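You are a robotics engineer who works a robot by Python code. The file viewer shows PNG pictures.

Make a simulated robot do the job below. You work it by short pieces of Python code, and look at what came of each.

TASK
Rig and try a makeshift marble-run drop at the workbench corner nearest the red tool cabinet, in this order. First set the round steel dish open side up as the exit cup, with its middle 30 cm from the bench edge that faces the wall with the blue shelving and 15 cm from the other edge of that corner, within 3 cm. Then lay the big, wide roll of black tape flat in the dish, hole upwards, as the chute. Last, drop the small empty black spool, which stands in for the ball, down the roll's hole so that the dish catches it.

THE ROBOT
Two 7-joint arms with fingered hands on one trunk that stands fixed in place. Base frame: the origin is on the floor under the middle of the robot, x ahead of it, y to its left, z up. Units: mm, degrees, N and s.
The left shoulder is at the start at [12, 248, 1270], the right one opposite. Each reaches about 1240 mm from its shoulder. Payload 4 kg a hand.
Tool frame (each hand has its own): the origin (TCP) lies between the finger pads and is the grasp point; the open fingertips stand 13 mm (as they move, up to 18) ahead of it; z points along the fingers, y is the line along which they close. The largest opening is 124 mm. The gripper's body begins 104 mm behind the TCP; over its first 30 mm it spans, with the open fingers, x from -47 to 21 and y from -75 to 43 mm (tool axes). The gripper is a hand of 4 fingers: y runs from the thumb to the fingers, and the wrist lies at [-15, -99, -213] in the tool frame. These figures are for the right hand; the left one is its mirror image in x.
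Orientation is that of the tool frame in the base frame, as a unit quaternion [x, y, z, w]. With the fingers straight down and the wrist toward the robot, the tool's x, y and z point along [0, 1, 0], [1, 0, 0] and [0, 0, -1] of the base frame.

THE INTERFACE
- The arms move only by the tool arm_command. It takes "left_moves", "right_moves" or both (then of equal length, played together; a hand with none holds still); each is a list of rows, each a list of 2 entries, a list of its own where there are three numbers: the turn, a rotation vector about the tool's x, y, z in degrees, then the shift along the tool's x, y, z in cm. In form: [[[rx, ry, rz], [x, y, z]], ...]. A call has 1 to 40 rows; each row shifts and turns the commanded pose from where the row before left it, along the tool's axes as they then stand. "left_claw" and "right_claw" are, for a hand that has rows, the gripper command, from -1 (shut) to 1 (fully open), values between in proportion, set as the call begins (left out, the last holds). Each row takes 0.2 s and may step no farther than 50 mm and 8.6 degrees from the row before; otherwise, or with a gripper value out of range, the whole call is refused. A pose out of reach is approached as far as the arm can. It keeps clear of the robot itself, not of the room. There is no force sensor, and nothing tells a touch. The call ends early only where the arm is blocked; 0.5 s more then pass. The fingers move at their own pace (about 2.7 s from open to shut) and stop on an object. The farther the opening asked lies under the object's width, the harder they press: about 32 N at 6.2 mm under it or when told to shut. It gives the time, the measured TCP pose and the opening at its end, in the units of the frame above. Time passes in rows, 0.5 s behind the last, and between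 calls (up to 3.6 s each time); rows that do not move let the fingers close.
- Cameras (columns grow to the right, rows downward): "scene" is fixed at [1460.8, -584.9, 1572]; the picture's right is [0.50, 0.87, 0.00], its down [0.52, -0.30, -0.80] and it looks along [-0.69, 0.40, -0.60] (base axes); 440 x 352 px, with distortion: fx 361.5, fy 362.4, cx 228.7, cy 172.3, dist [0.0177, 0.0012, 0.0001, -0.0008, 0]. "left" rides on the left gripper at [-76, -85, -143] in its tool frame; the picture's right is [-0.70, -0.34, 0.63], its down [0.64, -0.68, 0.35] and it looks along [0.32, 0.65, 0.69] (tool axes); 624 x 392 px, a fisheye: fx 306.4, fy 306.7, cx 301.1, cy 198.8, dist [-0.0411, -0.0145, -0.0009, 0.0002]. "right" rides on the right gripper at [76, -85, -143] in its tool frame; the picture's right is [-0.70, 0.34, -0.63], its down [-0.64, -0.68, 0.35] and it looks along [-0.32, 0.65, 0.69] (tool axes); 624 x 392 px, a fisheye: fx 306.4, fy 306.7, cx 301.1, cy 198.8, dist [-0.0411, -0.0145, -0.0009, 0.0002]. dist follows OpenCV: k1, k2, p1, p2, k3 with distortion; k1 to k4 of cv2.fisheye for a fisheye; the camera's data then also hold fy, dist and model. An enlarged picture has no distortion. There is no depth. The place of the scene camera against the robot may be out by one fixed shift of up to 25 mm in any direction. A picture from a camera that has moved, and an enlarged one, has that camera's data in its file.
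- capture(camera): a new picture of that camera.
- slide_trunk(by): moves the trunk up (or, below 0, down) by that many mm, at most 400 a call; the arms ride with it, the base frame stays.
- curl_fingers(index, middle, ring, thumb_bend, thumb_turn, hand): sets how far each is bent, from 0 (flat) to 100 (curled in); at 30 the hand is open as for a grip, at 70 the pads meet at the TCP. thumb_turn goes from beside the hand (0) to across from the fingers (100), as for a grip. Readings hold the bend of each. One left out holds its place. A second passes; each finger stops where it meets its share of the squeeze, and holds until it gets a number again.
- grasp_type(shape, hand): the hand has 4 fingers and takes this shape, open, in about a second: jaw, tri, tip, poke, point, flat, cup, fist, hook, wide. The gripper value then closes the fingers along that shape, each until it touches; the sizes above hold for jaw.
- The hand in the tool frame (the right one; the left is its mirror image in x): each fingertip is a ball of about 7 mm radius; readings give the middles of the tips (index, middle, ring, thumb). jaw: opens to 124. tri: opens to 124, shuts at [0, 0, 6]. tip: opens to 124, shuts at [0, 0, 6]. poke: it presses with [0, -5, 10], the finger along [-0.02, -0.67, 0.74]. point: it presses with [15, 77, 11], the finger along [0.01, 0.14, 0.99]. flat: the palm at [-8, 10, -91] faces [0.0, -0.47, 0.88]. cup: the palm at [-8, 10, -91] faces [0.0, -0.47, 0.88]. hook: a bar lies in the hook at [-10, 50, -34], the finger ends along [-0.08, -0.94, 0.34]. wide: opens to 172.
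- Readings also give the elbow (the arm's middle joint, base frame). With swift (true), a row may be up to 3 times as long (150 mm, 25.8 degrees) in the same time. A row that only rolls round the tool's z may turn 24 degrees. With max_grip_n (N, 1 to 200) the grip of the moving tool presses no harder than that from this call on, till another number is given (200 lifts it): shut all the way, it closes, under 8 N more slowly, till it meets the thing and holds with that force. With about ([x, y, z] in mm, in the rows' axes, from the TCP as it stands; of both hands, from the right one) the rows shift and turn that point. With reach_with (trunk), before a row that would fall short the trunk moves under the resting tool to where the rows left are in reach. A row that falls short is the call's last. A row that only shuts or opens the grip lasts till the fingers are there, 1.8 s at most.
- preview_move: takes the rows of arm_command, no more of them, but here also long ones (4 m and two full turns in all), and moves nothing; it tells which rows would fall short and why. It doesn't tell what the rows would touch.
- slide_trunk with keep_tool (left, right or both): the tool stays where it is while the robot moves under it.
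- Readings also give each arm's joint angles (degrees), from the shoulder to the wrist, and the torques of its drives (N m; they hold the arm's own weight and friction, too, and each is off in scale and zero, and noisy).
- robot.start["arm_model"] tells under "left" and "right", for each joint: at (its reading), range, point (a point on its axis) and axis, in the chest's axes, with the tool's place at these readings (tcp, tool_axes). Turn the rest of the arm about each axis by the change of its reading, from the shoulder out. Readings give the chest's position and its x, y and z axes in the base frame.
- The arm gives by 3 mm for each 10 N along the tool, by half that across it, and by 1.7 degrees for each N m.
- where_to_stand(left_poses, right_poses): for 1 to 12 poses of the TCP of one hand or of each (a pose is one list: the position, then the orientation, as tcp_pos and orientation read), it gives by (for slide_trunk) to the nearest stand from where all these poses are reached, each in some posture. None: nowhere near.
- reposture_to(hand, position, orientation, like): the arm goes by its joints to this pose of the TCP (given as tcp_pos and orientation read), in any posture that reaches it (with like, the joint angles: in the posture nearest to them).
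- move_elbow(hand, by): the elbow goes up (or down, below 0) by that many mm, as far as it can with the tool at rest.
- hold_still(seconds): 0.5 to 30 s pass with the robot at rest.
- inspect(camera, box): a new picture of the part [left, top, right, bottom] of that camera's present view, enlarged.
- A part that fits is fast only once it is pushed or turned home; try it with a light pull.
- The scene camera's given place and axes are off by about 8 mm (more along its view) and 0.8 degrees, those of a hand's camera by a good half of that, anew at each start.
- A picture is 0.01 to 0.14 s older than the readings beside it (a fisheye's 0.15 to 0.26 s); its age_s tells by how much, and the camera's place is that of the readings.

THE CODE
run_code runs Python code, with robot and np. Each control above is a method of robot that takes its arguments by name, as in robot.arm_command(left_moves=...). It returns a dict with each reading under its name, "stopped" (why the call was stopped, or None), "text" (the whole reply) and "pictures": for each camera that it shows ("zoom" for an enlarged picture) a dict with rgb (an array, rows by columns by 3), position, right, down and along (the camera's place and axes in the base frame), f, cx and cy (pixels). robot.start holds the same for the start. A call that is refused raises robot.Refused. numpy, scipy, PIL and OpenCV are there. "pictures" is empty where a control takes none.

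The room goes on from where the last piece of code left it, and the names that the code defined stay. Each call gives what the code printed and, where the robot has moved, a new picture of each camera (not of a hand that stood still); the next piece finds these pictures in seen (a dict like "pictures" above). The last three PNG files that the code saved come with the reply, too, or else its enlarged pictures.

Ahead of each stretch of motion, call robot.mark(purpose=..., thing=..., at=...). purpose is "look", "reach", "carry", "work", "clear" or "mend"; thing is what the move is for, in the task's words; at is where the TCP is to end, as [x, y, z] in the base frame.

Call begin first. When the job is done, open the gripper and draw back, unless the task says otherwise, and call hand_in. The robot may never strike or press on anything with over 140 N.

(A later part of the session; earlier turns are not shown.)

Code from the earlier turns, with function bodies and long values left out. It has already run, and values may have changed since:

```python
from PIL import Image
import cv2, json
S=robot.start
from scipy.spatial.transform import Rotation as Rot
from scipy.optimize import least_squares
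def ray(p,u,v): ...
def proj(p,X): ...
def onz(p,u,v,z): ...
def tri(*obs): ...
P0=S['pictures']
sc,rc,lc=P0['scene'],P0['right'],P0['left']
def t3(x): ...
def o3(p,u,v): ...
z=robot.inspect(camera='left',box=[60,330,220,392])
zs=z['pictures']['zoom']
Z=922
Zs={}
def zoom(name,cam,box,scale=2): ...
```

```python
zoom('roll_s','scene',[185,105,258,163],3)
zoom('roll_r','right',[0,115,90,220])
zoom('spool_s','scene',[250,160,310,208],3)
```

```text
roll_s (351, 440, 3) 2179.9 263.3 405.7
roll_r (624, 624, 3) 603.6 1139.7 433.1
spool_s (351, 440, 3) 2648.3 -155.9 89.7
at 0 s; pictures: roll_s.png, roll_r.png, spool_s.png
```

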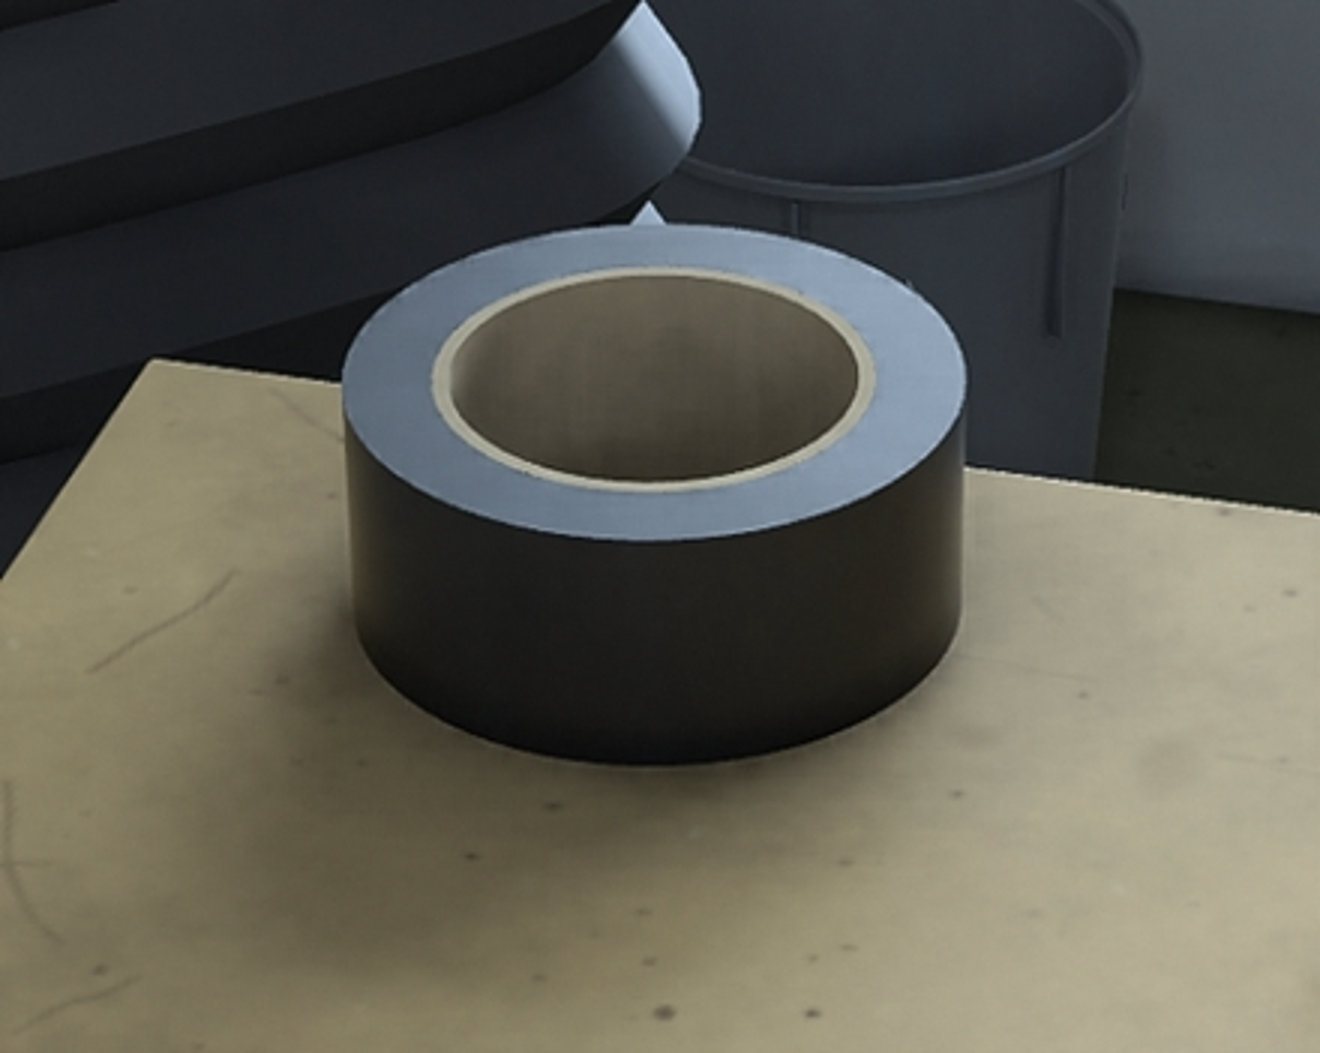

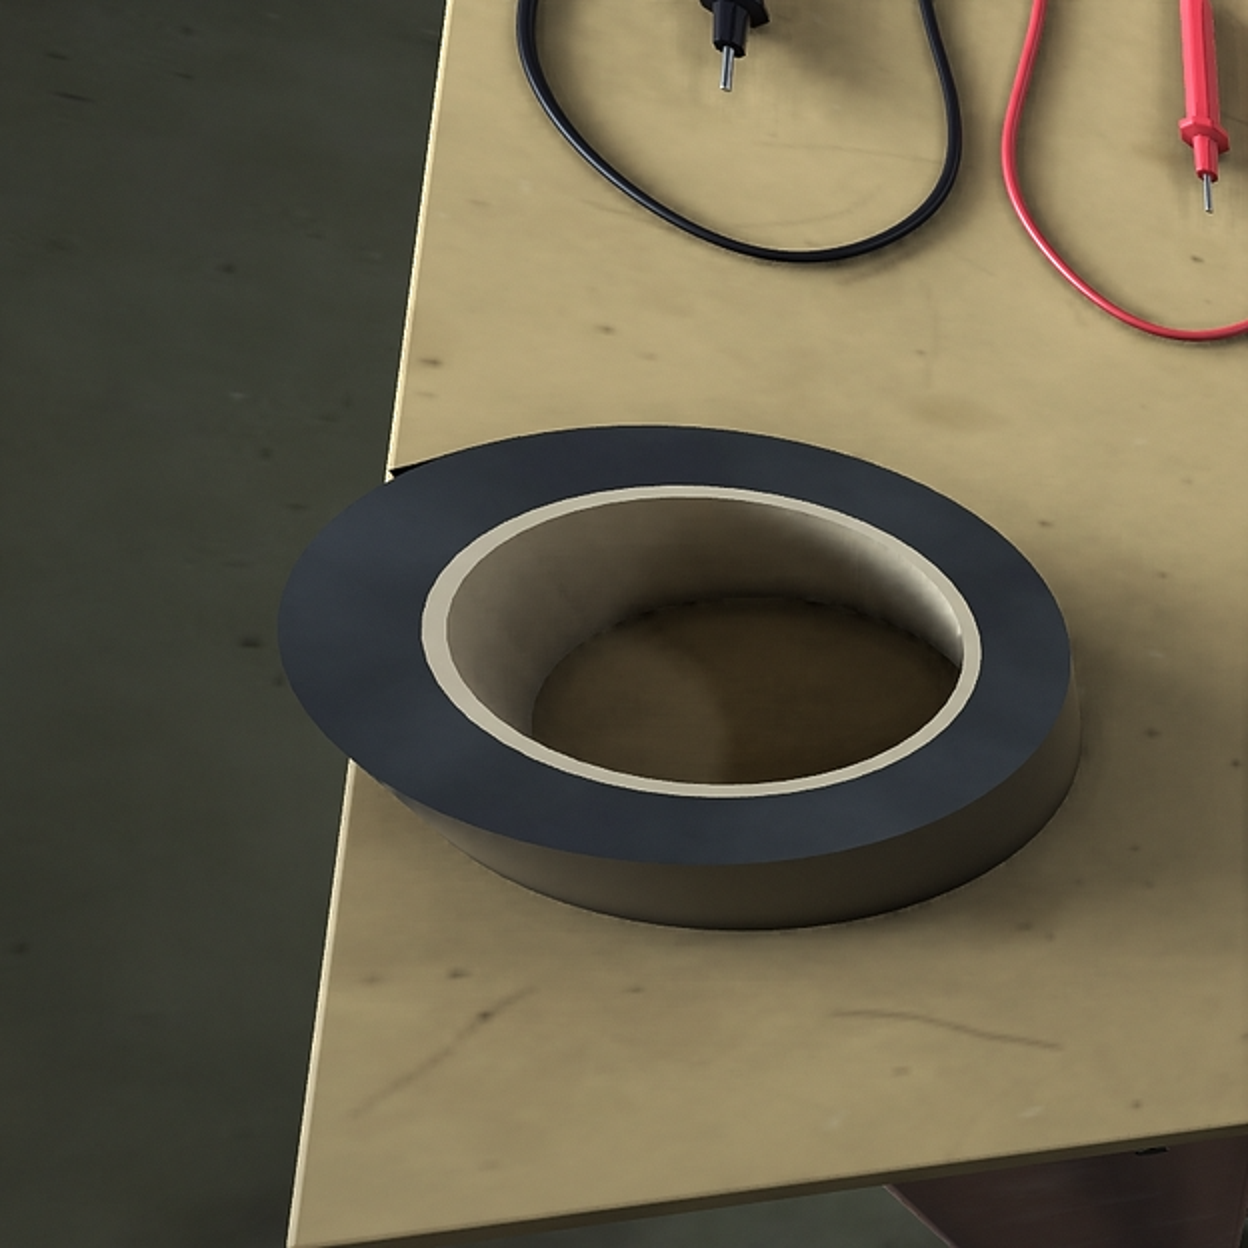

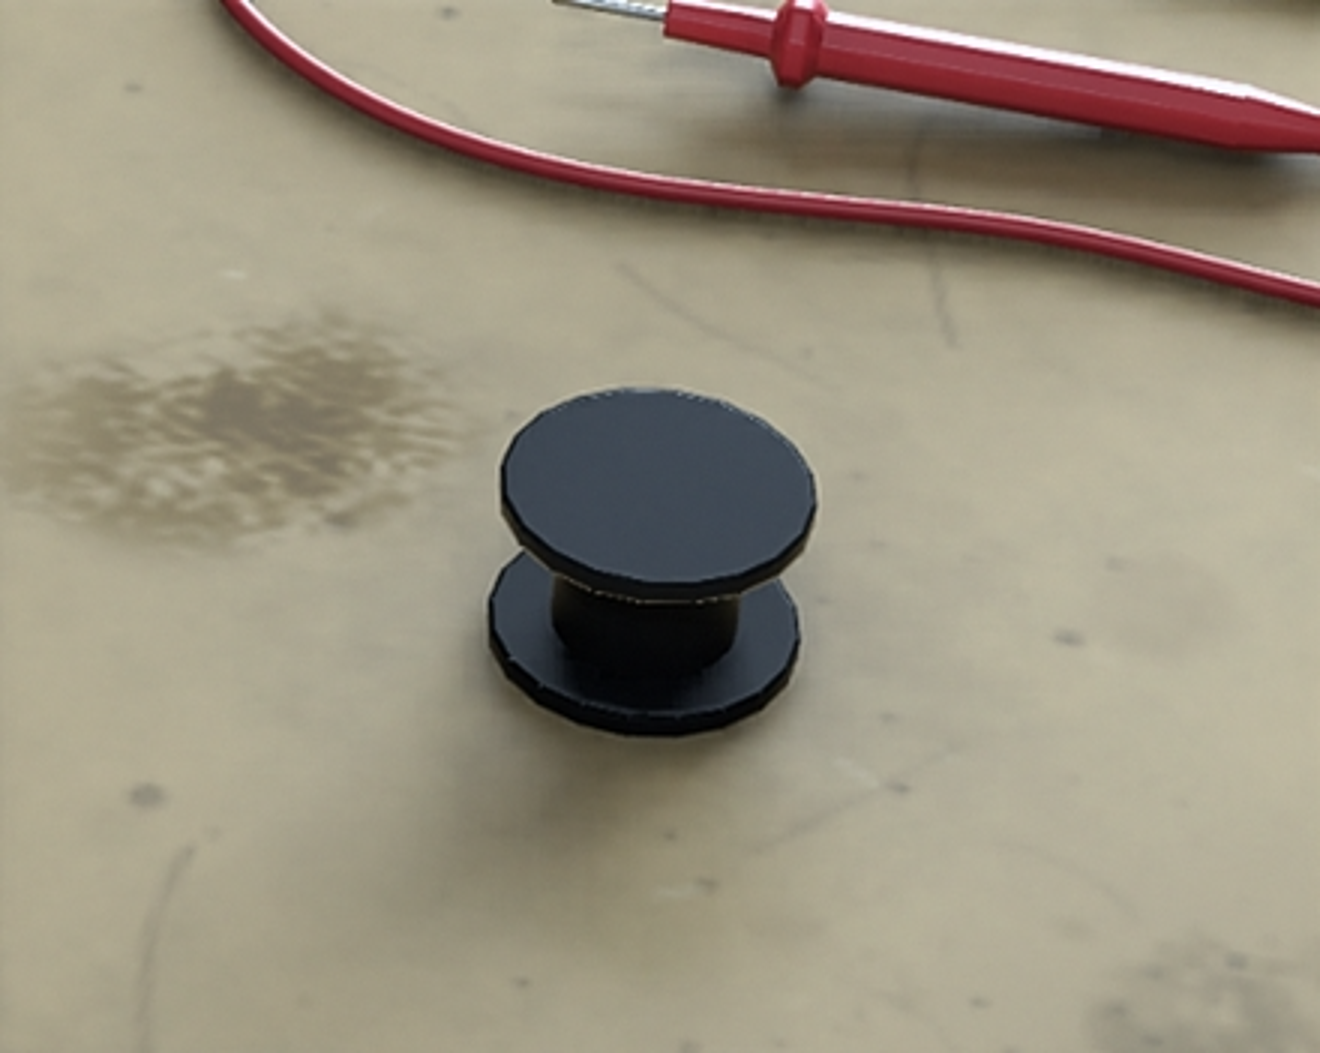

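```python
zoom('spool_r','right',[130,40,185,95])
zoom('spool_l','left',[475,118,530,173])
zoom('corner_r','right',[0,190,110,300])
```

```text
spool_r (624, 624, 3) 1993.8 1463.4 1365.2
spool_l (624, 624, 3) 1736.9 -1132.8 705.4
corner_r (624, 624, 3) 284.3 609.4 14.3
at 0 s; pictures: spool_r.png, spool_l.png, corner_r.png
```

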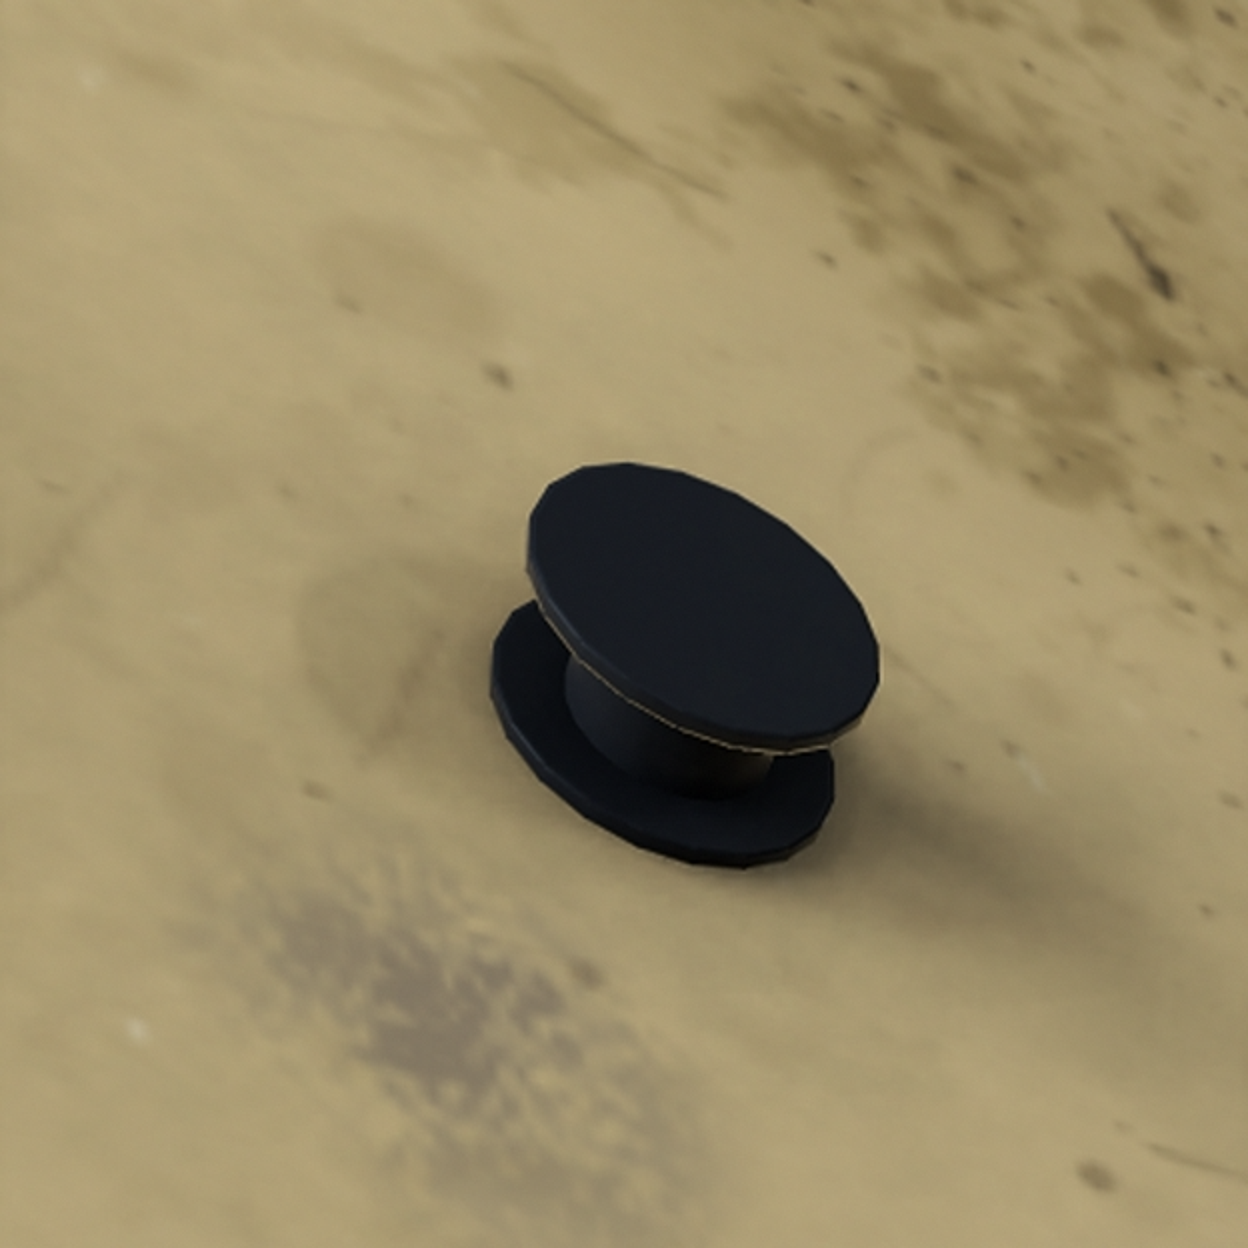

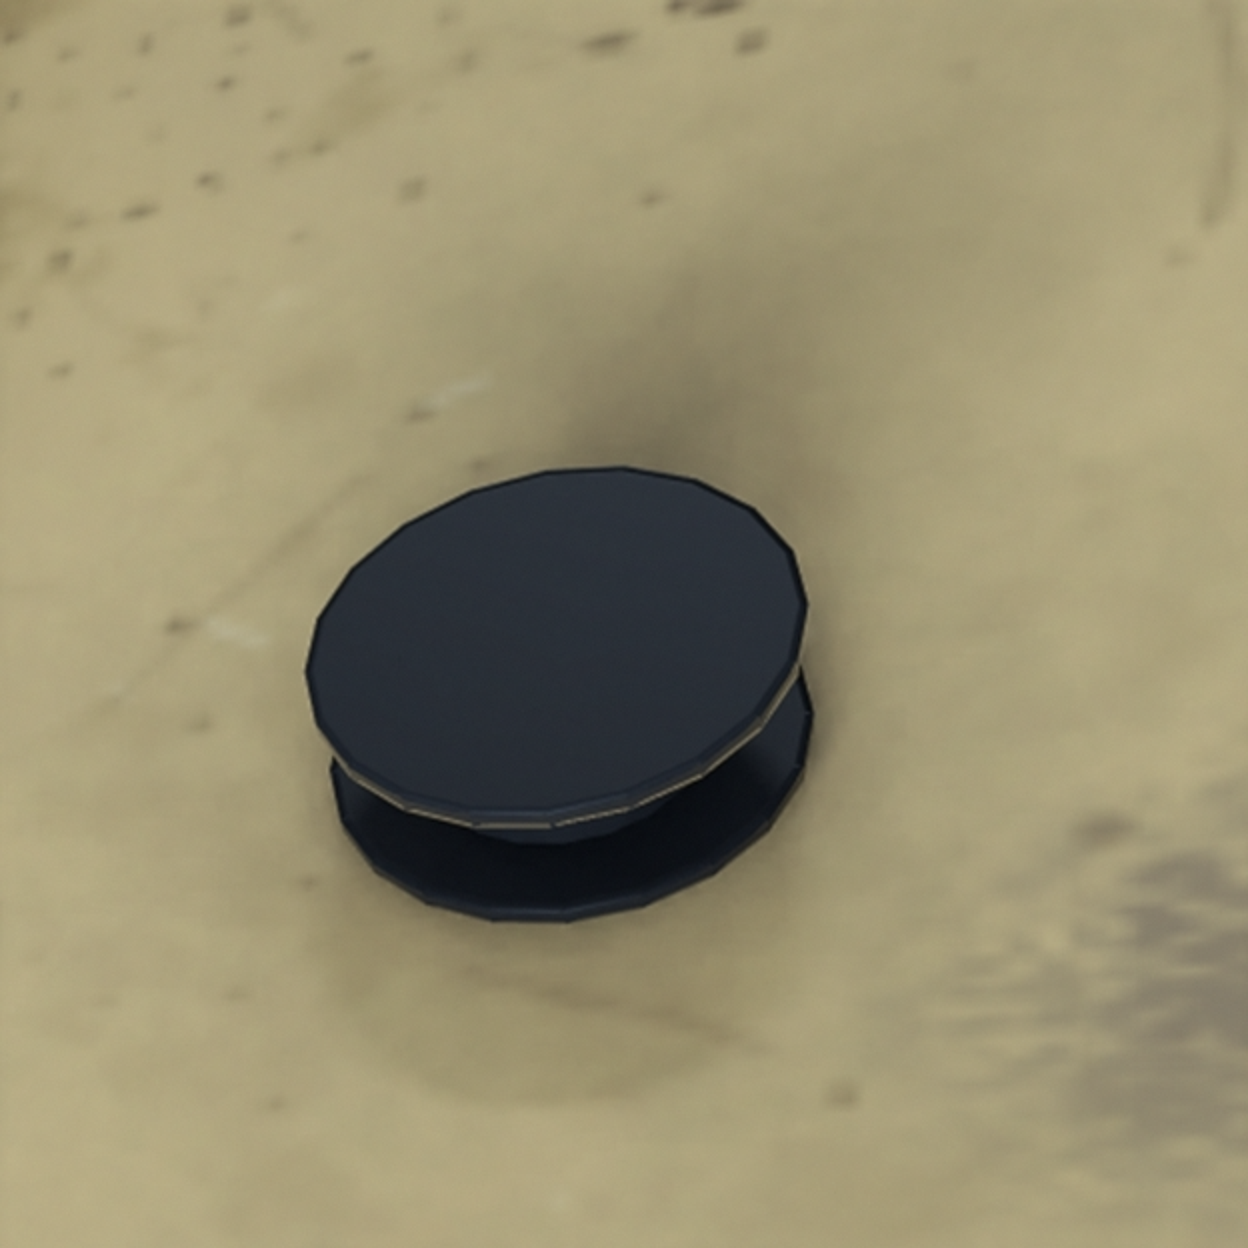

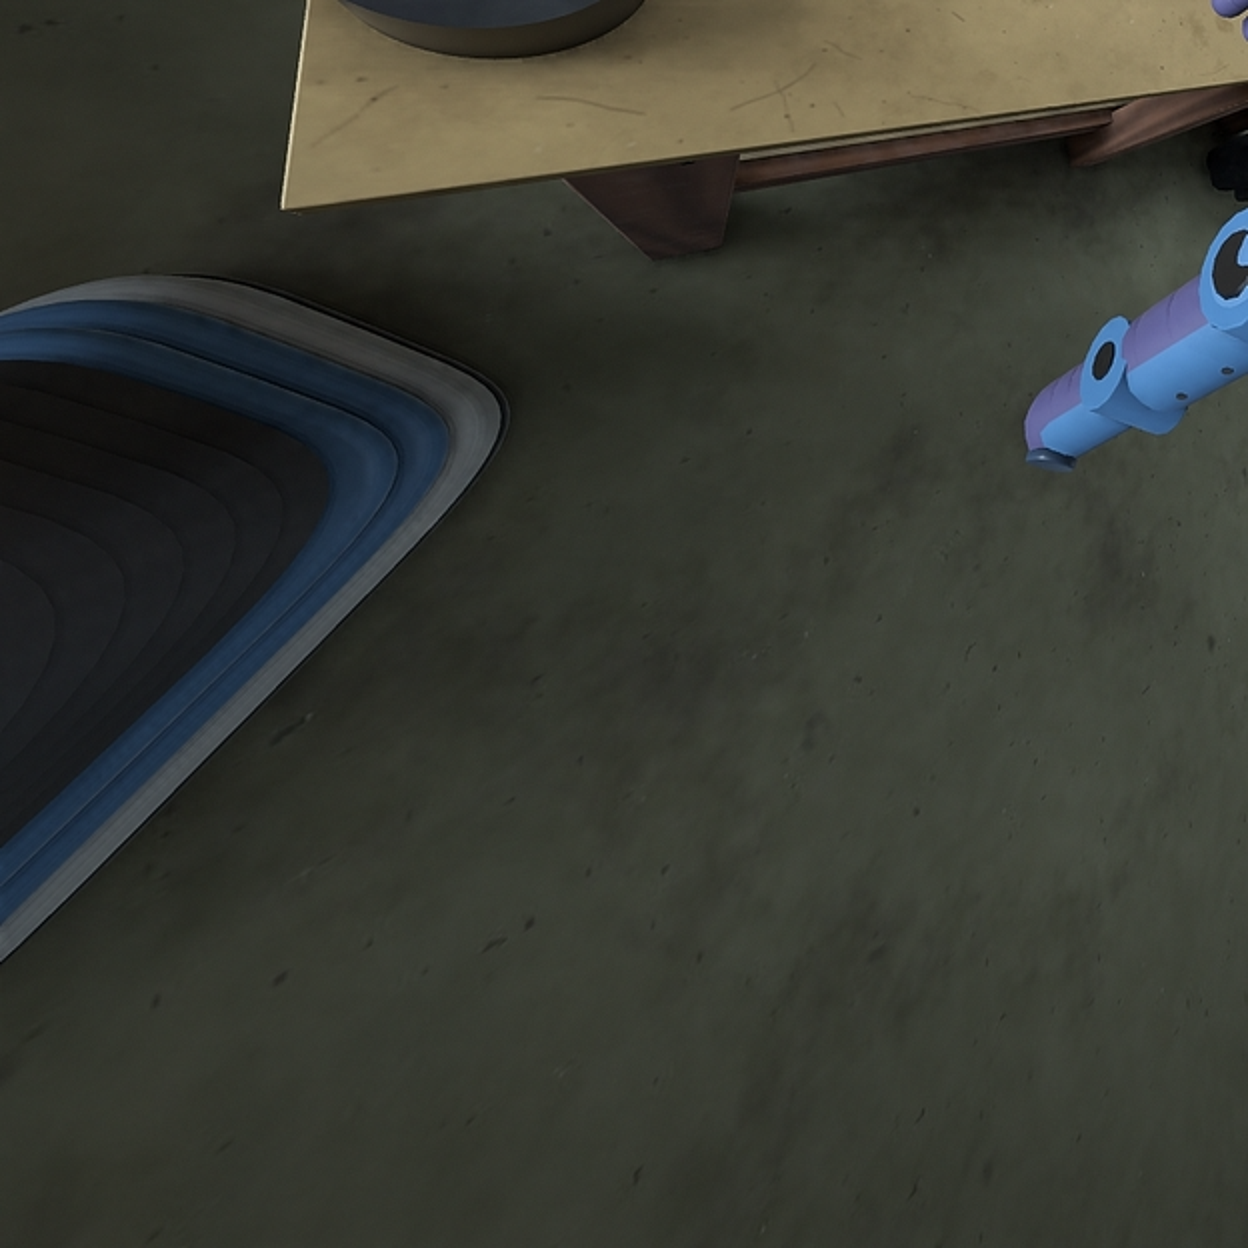

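```python
SC={'dish_s':3,'dish_r':2,'dish_l':2,'roll_s':3,'roll_r':2,'spool_s':3,'spool_r':2,'spool_l':2,'corner_r':2}
def px(n,u,v):
    s=SC[n]; return (u+.5)/s-.5,(v+.5)/s-.5
pts={ # name:(on bench?, obs)
'corner':(1,[('roll_s',154,360),('corner_r',284,205)]),
'spool':(0,[('spool_s',659,487),('spool_r',703,598),('spool_l',557,638)]),
'ringt':(0,[('dish_s',103,397),('dish_r',604,1190),('dish_l',1110,364)]),
'w1':(1,[('dish_s',320,120),('dish_r',270,1080),('dish_l',1012,628)]),
'd1':(1,[('dish_s',156,231),('dish_r',437,1202),('dish_l',1147,476)]),
'd2':(1,[('dish_s',1246,481),('dish_r',189,272),('dish_l',116,891)]),
'd3':(1,[('spool_s',1068,637),('spool_r',498,376),('spool_l',178,626)]),
'w2':(1,[('spool_s',232,273),('spool_r',136,1030)]),
'd4':(1,[('spool_s',146,795),('spool_r',1096,1176),('spool_l',1178,256)]),
'd5':(1,[('dish_s',17,1010),('dish_r',1047,765),('dish_l',403,301)]),
'sc1':(1,[('roll_s',236,572),('roll_r',535,988)]),
'sc2':(1,[('roll_s',90,670),('roll_r',355,1117)]),
'redtip':(0,[('spool_s',555,0),('roll_r',1209,211)]),
}
for k,(b,ob) in pts.items():
    print(k,tri(*[(Zs[n],*px(n,u,v)) for n,u,v in ob]))
```

```text
corner (array([ 407.4, -122.4,  920.2]), [0.3, 0.3])
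spool (array([857.4, -72.5, 948.3]), [0.6, 3.1, 3.0])
ringt (array([ 999.6, -431.7,  926.7]), [1.2, 2.2, 1.8])
w1 (array([ 959.3, -367.4,  922.8]), [1.0, 1.6, 1.7])
d1 (array([ 967.9, -406.3,  922.8]), [1.1, 1.9, 2.0])
d2 (array([1115.2, -260.3,  923.3]), [0.7, 0.5, 0.9])
d3 (array([886. , -40.7, 936.2]), [10.4, 17.0, 19.1])
w2 (array([765.8, -73.2, 921.5]), [0.1, 0.1])
d4 (array([ 856. , -143. ,  923.5]), [4.0, 5.6, 7.8])
d5 (array([1155.8, -460.1,  969.8]), [48.2, 1.9, 46.5])
sc1 (array([ 460.8, -115.7,  905.8]), [15.6, 15.6])
sc2 (array([ 423.8, -120. ,  871.1]), [28.1, 28.1])
redtip (array([743.8,  -4.2, 929. ]), [0.2, 0.2])
at 0 s; pictures: none, as the robot has not moved
```

```python
def fitcirc(obs,x0,tilt=False):
    R=[ray(Zs[n],*px(n,u,v)) for n,l in obs.items() for u,v in l]
    def res(x):
        c=x[:3];r=x[3]
        n=np.array([x[4],x[5],1.]) if tilt else np.array([0,0,1.]); n/=np.linalg.norm(n)
        out=[]
        for o,d in R:
            t=(c-o)@n/(d@n); X=o+t*d; out.append(np.linalg.norm(X-c)-r)
        return out
    s=least_squares(res,list(x0)+([0,0] if tilt else []))
    return s.x.round(3),np.round(np.std(s.fun),2)
rim={'dish_s':[(640,144),(450,177),(300,273),(215,405),(187,530),(215,670),(300,797),(450,893),(630,926),(800,895),(950,808),(1045,680),(1079,530),(1040,390),(950,260),(800,172)],
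'dish_r':[(500,295),(400,340),(370,430),(385,570),(450,705),(560,842),(700,940),(820,965),(905,925),(941,810),(905,660),(820,505),(700,368),(600,312)],
'dish_l':[(845,174),(920,195),(941,245),(905,330),(800,443),(650,555),(500,630),(300,680),(220,660),(199,615),(240,535),(350,402),(500,295),(700,198)]}
print('rim',fitcirc(rim,[1080,-370,965,75],True))
print('rim sr',fitcirc({k:rim[k] for k in ['dish_s','dish_r']},[1080,-370,965,75],True))
bot={'dish_s':[(630,298),(470,333),(340,432),(268,630),(290,750),(780,327),(920,420),(1000,600),(980,730)],
'dish_r':[(440,442),(380,457),(550,468),(650,545),(750,665),(802,810),(785,930)],
'dish_l':[(750,345),(810,350),(840,390),(600,378),(450,445),(330,545),(255,655)]}
print('bot',fitcirc(bot,[1080,-370,930,65],True))
ro={'roll_s':[(343,385),(400,292),(500,246),(650,224),(800,241),(900,287),(967,380),(900,478),(800,522),(650,541),(500,522),(400,475)],
'roll_r':[(278,630),(330,520),(450,457),(640,425),(850,457),(1000,540),(1071,660),(1000,778),(850,846),(690,864),(500,838),(350,760)]}
print('roll out',fitcirc(ro,[536,-80,970,55]))
ri={'roll_s':[(452,378),(520,303),(655,276),(790,300),(859,376),(790,453),(655,482),(520,455)],
'roll_r':[(446,630),(530,530),(690,498),(860,535),(963,655),(880,752),(720,785),(550,745)]}
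print('roll in',fitcirc(ri,[536,-80,970,38]))
rb={'roll_s':[(360,640),(420,705),(520,750),(655,767),(800,747),(900,700),(955,635)],
'roll_r':[(480,868),(600,915),(750,930),(900,908),(1020,848),(1075,765)]}
print('roll bot',fitcirc(rb,[536,-80,920,55]))
st={'spool_s':[(502,475),(545,408),(645,388),(760,414),(817,490),(780,555),(670,585),(560,560)],
'spool_r':[(528,545),(580,468),(680,472),(800,545),(879,655),(835,728),(740,730),(600,655)],
'spool_l':[(306,668),(355,567),(470,492),(620,466),(755,508),(807,603),(755,720),(630,793),(480,810),(350,760)]}
print('spool',fitcirc(st,[857,-72,948,20]))
sb={'spool_s':[(490,635),(530,700),(650,735),(760,708),(800,640)],'spool_r':[(492,695),(560,795),(690,862),(785,860),(830,810)],'spool_l':[(340,820),(430,905),(565,921),(715,872),(805,770)]}
print('spool b',fitcirc(sb,[857,-72,922,20]))
```

```text
rim (array([ 1.089782e+03, -3.719660e+02,  9.649950e+02,  7.432500e+01,
       -1.000000e-02, -2.000000e-02]), np.float64(2.12))
rim sr (array([ 1.089752e+03, -3.730310e+02,  9.663180e+02,  7.466600e+01,
       -1.600000e-02, -1.500000e-02]), np.float64(0.93))
bot (array([ 1.088243e+03, -3.720220e+02,  9.352360e+02,  6.282000e+01,
       -3.700000e-02, -2.500000e-02]), np.float64(1.86))
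roll out (array([536.074, -78.951, 967.87 ,  57.656]), np.float64(0.44))
roll in (array([536.349, -79.074, 968.182,  37.654]), np.float64(0.35))
roll bot (array([535.977, -78.855, 920.107,  57.8  ]), np.float64(0.37))
spool (array([857.746, -73.147, 948.34 ,  19.758]), np.float64(1.98))
spool b (array([857.491, -72.544, 922.241,  18.774]), np.float64(1.74))
at 0 s; pictures: none, as the robot has not moved
```

```python
SC.update(hl_s=3,hr_s=3,hl_l=2)
zoom('hl_s','scene',[285,0,395,88],3)
zoom('hr_s','scene',[60,0,170,88],3)
zoom('hl_l','left',[130,120,400,392],2)
```

```text
hl_s (351, 440, 3) 1449.9 -225.2 686.5
hr_s (351, 440, 3) 1449.9 673.2 686.2
hl_l (624, 624, 3) 518.6 413.8 156.8
at 0 s; pictures: hl_s.png, hr_s.png, hl_l.png
```

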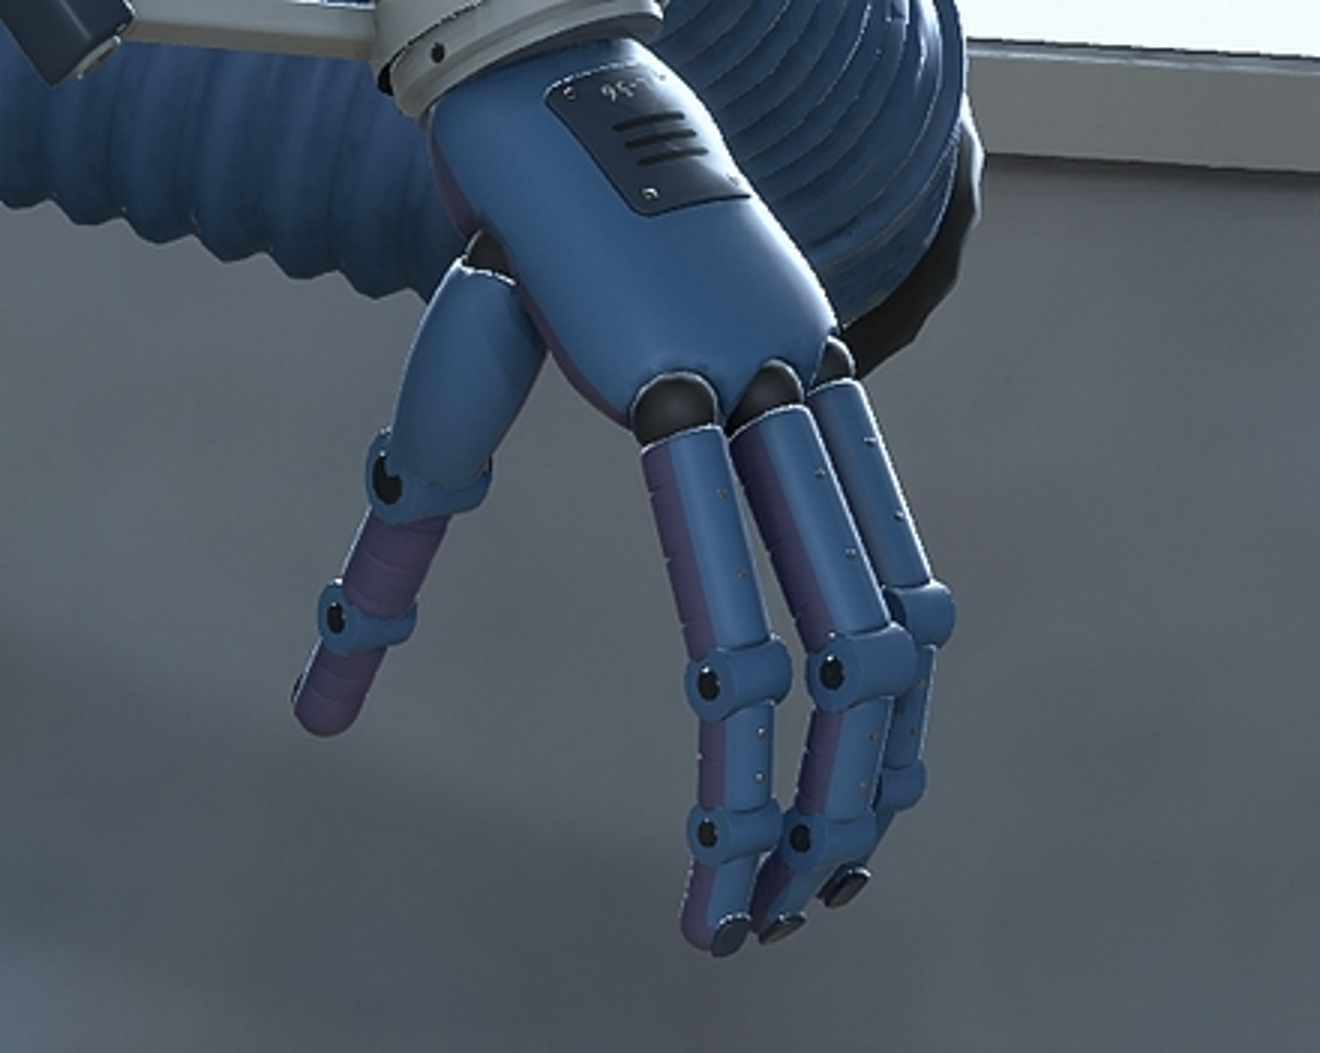

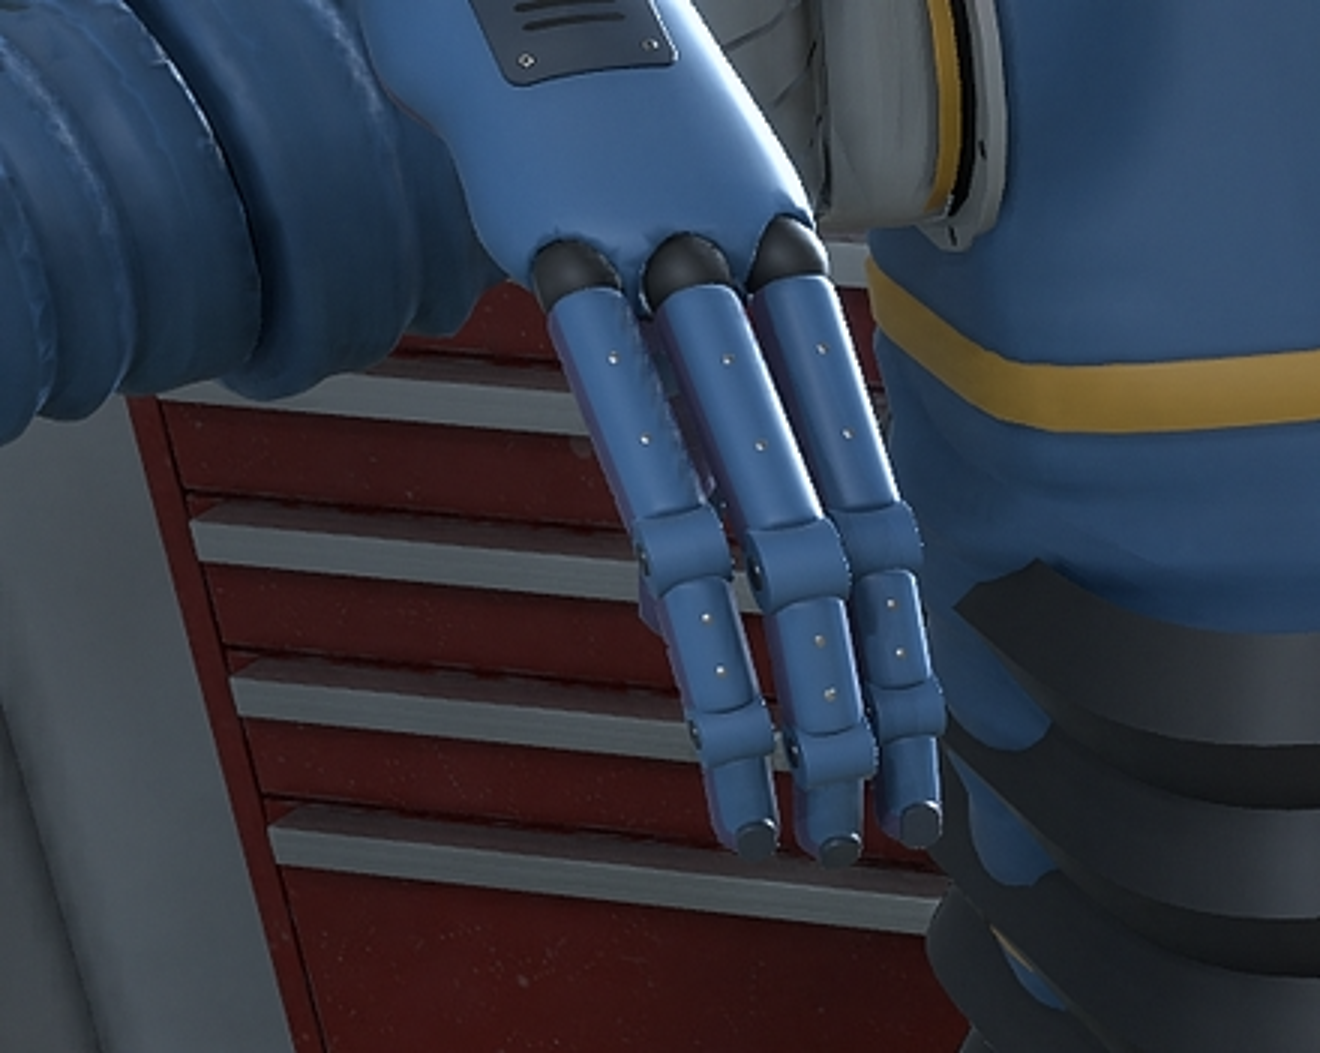

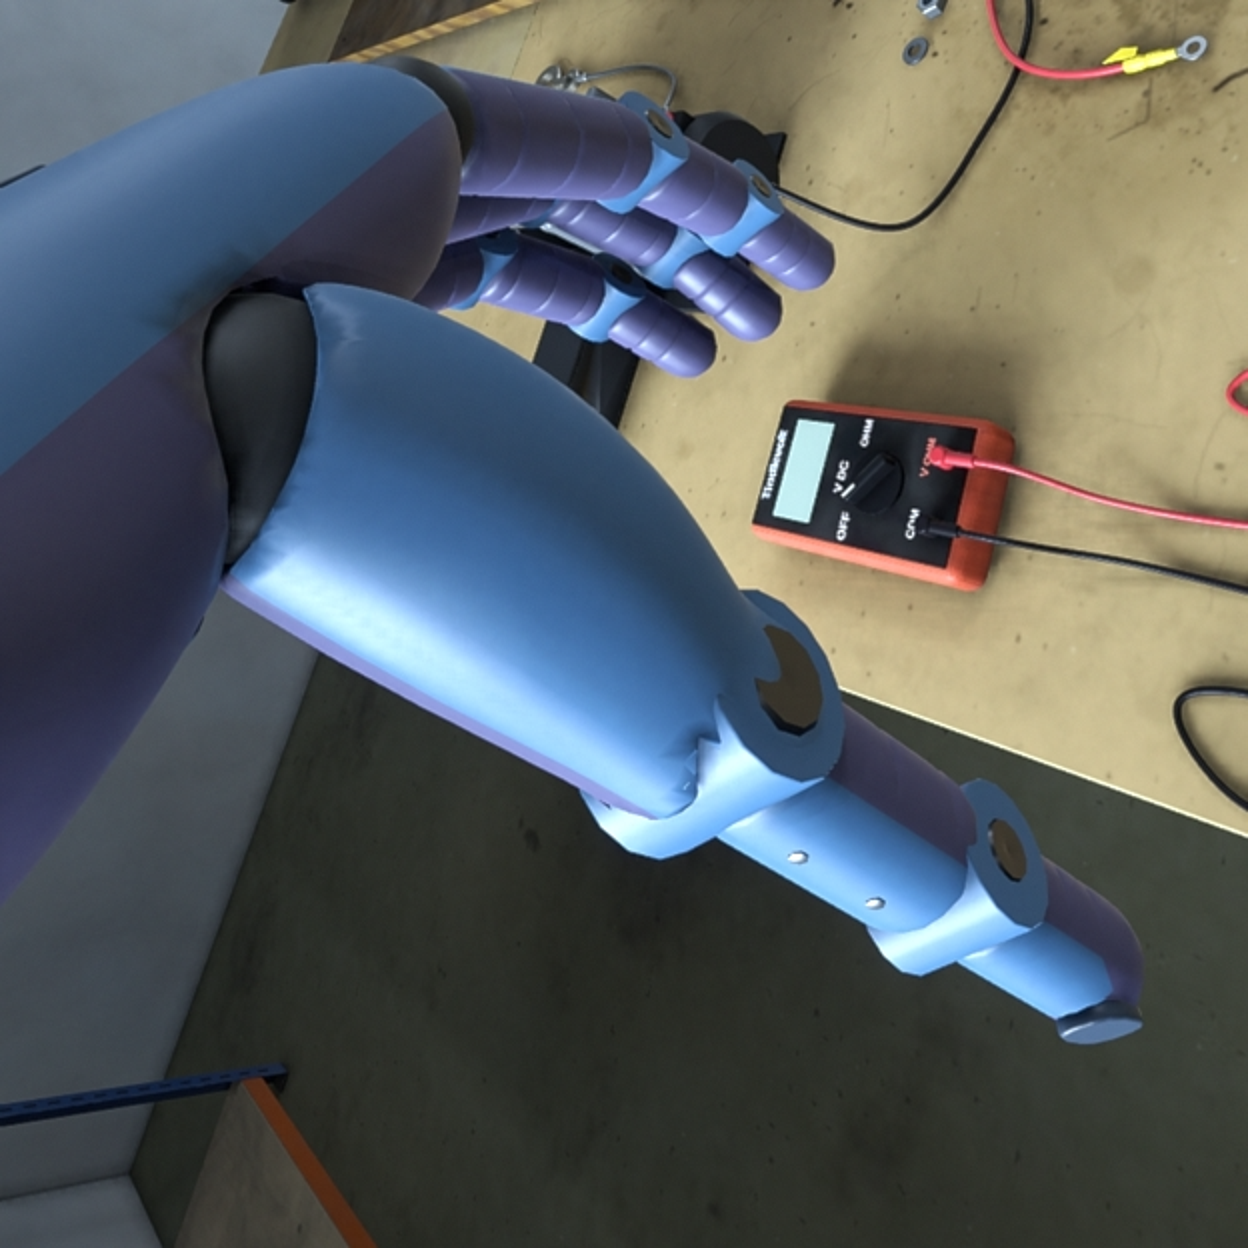

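```python
def pose(r,h): return np.array(r[h+'_tcp_pos'],float),Rot.from_quat(r[h+'_orientation'])
pl,Rl=pose(S,'left');pr,Rr=pose(S,'right')
for nm,a,b in [('th mcp',(384,480),(790,680)),('th ip',(335,617),(1008,850)),('th tip',(326,705),(1095,975)),('th base',(495,262),(255,420)),('ix pip',(709,683),(658,122)),('ix dip',(707,833),(762,186)),('ix tip',(712,922),(805,260)),('ix mcp',(675,410),(420,110))]:
    X,e=tri((Zs['hl_s'],*px('hl_s',*a)),(Zs['hl_l'],*px('hl_l',*b)))
    print(nm,Rl.inv().apply(X-pl).round(1),e)
for n,p,R,h in [('hl_s',pl,Rl,'left'),('hr_s',pr,Rr,'right'),('hl_l',pl,Rl,'left')]:
    T=p+R.apply(S[h+'_fingertips'])
    print(n,((proj(Zs[n],T)+.5)*SC[n]-.5).round())
```

```text
th mcp [-19.5 -42.8 -64.1] [0.7, 0.7]
th ip [-14.8 -57.2 -28.2] [0.5, 0.5]
th tip [ -4.2 -68.1  -1.8] [1.1, 1.1]
th base [ -14.8  -23.5 -114.1] [1.2, 1.2]
ix pip [-20.9  63.7 -50.7] [1.1, 1.1]
ix dip [-19.1  69.3 -19.9] [1.0, 1.0]
ix tip [-10.6  68.3   2. ] [0.8, 0.8]
ix mcp [-15.5  34.7 -96.9] [2.5, 2.5]
hl_s [[718. 936.]
 [773. 921.]
 [838. 885.]
 [333. 713.]]
hr_s [[895. 816.]
 [815. 833.]
 [731. 828.]
 [661. 606.]]
hl_l [[ 801.  270.]
 [ 749.  321.]
 [ 682.  358.]
 [1071.  996.]]
at 0 s; pictures: none, as the robot has not moved
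```

```python
for uv in [(345,700),(360,870),(410,1030),(250,985),(105,1060),(200,1210),(560,1080),(720,1110),(500,1220),(560,295)]:
    print('cable',onz(Zs['dish_r'],*px('dish_r',*uv),925).round())
R0=Rot.from_matrix(np.array([[0,1,0],[1,0,0],[0,0,-1.]]).T)
def ori(yaw=0,tilt=0,roll=0):
    # tilt>0: fingers point away from the robot
    return Rot.from_euler('z',yaw,degrees=True)*Rot.from_euler('y',-tilt,degrees=True)*Rot.from_euler('x',roll,degrees=True)*R0
cmd={'left':pose(S,'left'),'right':pose(S,'right')}
last=S
from scipy.spatial.transform import Slerp
from scipy.ndimage import gaussian_filter1d
def path(start,wps,vmax=45,wmax=7.5,blend=20,n=None,acc=15,vend=None):
    P=[start[0]]+[np.array(w[0],float) for w in wps]; Rs=[start[1]]+[w[1] for w in wps]
    L=[max(np.linalg.norm(P[i+1]-P[i]),np.degrees((Rs[i].inv()*Rs[i+1]).magnitude())*vmax/wmax,1e-3) for i in range(len(wps))]
    s=np.r_[0,np.cumsum(L)]; N=max(int(s[-1]),20)+1; u=np.linspace(0,s[-1],N)
    X=np.stack([np.interp(u,s,np.array(P)[:,k]) for k in range(3)],1)
    RV=(Rs[0].inv()*Slerp(s,Rot.concatenate(Rs))(u)).as_rotvec()
    Y=np.c_[X,RV]
    if len(wps)>1 and blend>0:
        m=min(int(4*blend),N-1)
        Yp=np.r_[2*Y[0]-Y[m:0:-1],Y,2*Y[-1]-Y[-2:-m-2:-1]]
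        Y2=gaussian_filter1d(Yp,blend,axis=0,mode='nearest')[m:m+N]
        w=np.linspace(0,1,N)[:,None]
        Y=Y2+(1-w)*(Y[0]-Y2[0])+w*(Y[-1]-Y2[-1])
    a2=acc if vend is None else vend
    v=np.minimum(vmax,np.minimum(np.sqrt(2*acc*u+(acc/3)**2),np.sqrt(2*a2*(s[-1]-u)+(a2/3)**2)))
    t=np.r_[0,np.cumsum(np.diff(u)/((v[1:]+v[:-1])/2))]
    n=n or max(1,int(np.ceil(t[-1])))
    uu=np.interp(np.linspace(0,t[-1],n+1),t,u)
    Q=np.stack([np.interp(uu,u,Y[:,k]) for k in range(6)],1)
    return [(q[:3],Rs[0]*Rot.from_rotvec(q[3:])) for q in Q]
def rows(ps):
    return [[np.degrees((a[1].inv()*b[1]).as_rotvec()).round(4).tolist(),(a[1].inv().apply(b[0]-a[0])/10).round(4).tolist()] for a,b in zip(ps[:-1],ps[1:])]
def report(r,hs):
    for h in hs:
        p,R=pose(r,h)
        print(h,'tcp',p,'err',(p-cmd[h][0]).round(1),np.degrees((R*cmd[h][1].inv()).as_rotvec()).round(2),'grip',r[h+'_grip_width'],'bend',r[h+'_bend'],'\n tips',r[h+'_fingertips'],'\n elbow',r[h+'_elbow'],'q',r[h+'_joint angles'],'\n tq',r[h+'_joint torques'])
    print('t',r['t'],'stopped',r['stopped'],'chest',r['chest position'])
def run(paths,claws={},**kw):
    global last
    a={h+'_moves':rows(ps) for h,ps in paths.items()}
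    a.update({h+'_claw':c for h,c in claws.items()})
    r=robot.arm_command(**a,**kw); last=r
    for h,ps in paths.items(): cmd[h]=ps[-1]
    report(r,paths); return r
def claw(w): return w/62-1
corner=np.array([407.,-122.7]); ea=np.array([.7005,.7137]); eb=np.array([.7137,-.7005])
goal=corner+300*eb+150*ea; print('goal',goal)
dish=np.array([1089.8,-372.5]); Rd=ori(0,20)
gd=np.array([dish[0]-70,dish[1],955.]); pre=gd-75*Rd.apply([0,0,1])
ps=path(cmd['right'],[(pre+[-60,0,70],Rd),(pre,Rd)])
print(len(ps),pre)
full=ps+[(gd,Rd),(gd+[0,0,60],Rd),(np.r_[goal[0]-70,goal[1],1015],Rd),(np.r_[goal[0]-70,goal[1],953],Rd)]
print(robot.preview_move(right_moves=rows(full))['text'])
```

```text
cable [1052. -337.  925.]
cable [1017. -359.  925.]
cable [ 994. -385.  925.]
cable [ 971. -355.  925.]
cable [ 929. -342.  925.]
cable [ 918. -371.  925.]
cable [1016. -415.  925.]
cable [1046. -447.  925.]
cable [ 973. -420.  925.]
cable [1213. -320.  925.]
goal [ 726.185 -225.795]
16 [ 994.14848925 -372.5        1025.47694656]
every row is in reach
right fingertips at the last pose, as now bent (base frame): [[722.0, -217.0, 976.0], [722.0, -234.0, 976.0], [721.0, -251.0, 981.0], [591.0, -225.0, 932.0]]
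at 0 s; pictures: scene
```

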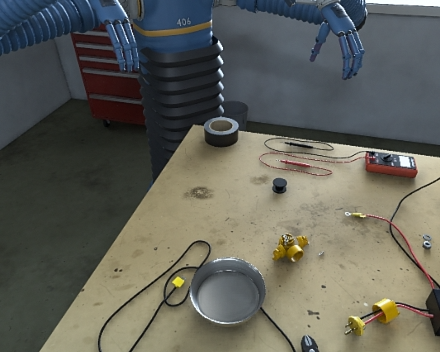

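```python
yawd=-18; Rd=ori(yawd,20); ud=np.array([np.cos(np.radians(yawd)),np.sin(np.radians(yawd))])
gd=np.r_[dish-70*ud,955.]; pre=gd-60*Rd.apply([0,0,1])
ps=path(cmd['right'],[(pre-Rd.apply([0,0,70])+[-30,0,0],Rd),(pre,Rd)],blend=30)
robot.mark(purpose='reach',thing='round steel dish',at=gd.round().tolist())
r=run({'right':ps},{'right':claw(34)})
```

```text
right tcp [1003.4 -344.2 1016.1] err [-0.3  0.3  4.7] [ 0.01  0.28 -0.11] grip 34.2 bend [59.0, 59.0, 59.0, 59.0, 100.0] 
 tips [[8.6, 23.7, 5.0], [-9.0, 23.5, 5.0], [-24.6, 24.8, 0.3], [0.0, -25.3, 7.3]] 
 elbow [417.6, -534.8, 1117.3] q [67.3, 37.1, -59.7, 77.0, -157.7, 65.1, -122.6] 
 tq [53.16, 6.81, 13.94, 6.48, -0.65, -0.36, -0.16]
t 4.2 stopped None chest [-21.7, -0.2, 1268.3]
at 4 s; pictures: scene, right
```

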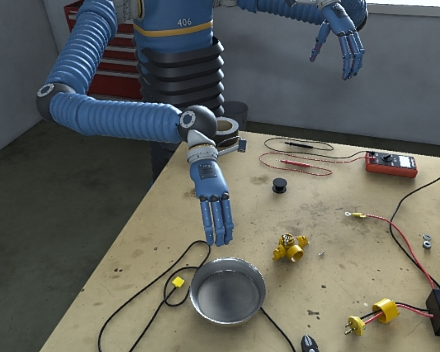

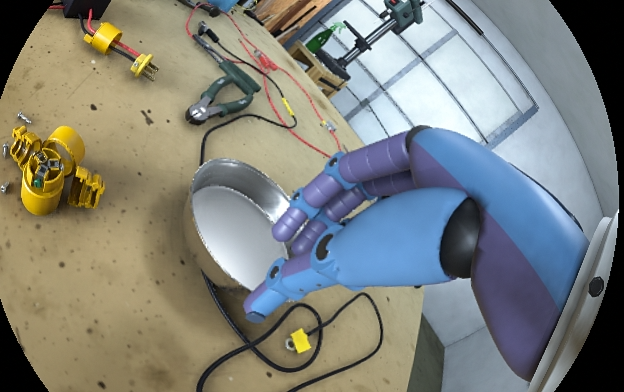

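```python
SC.update(dish_r2=2,dish_s2=3)
zoom('dish_r2','right',[165,140,345,330],2)
zoom('dish_s2','scene',[165,210,290,335],3)
c=robot.capture(camera='right'); print(c.keys()); print(c.get('right_tcp_pos'),c.get('right_orientation'))
```

```text
dish_r2 (624, 624, 3) 872.9 472.4 183.8
dish_s2 (351, 440, 3) 1021.4 223.2 -106.4
dict_keys(['stopped', 'text', 'taken', 'pictures'])
None None
at 4 s; pictures: dish_r2.png, dish_s2.png
```

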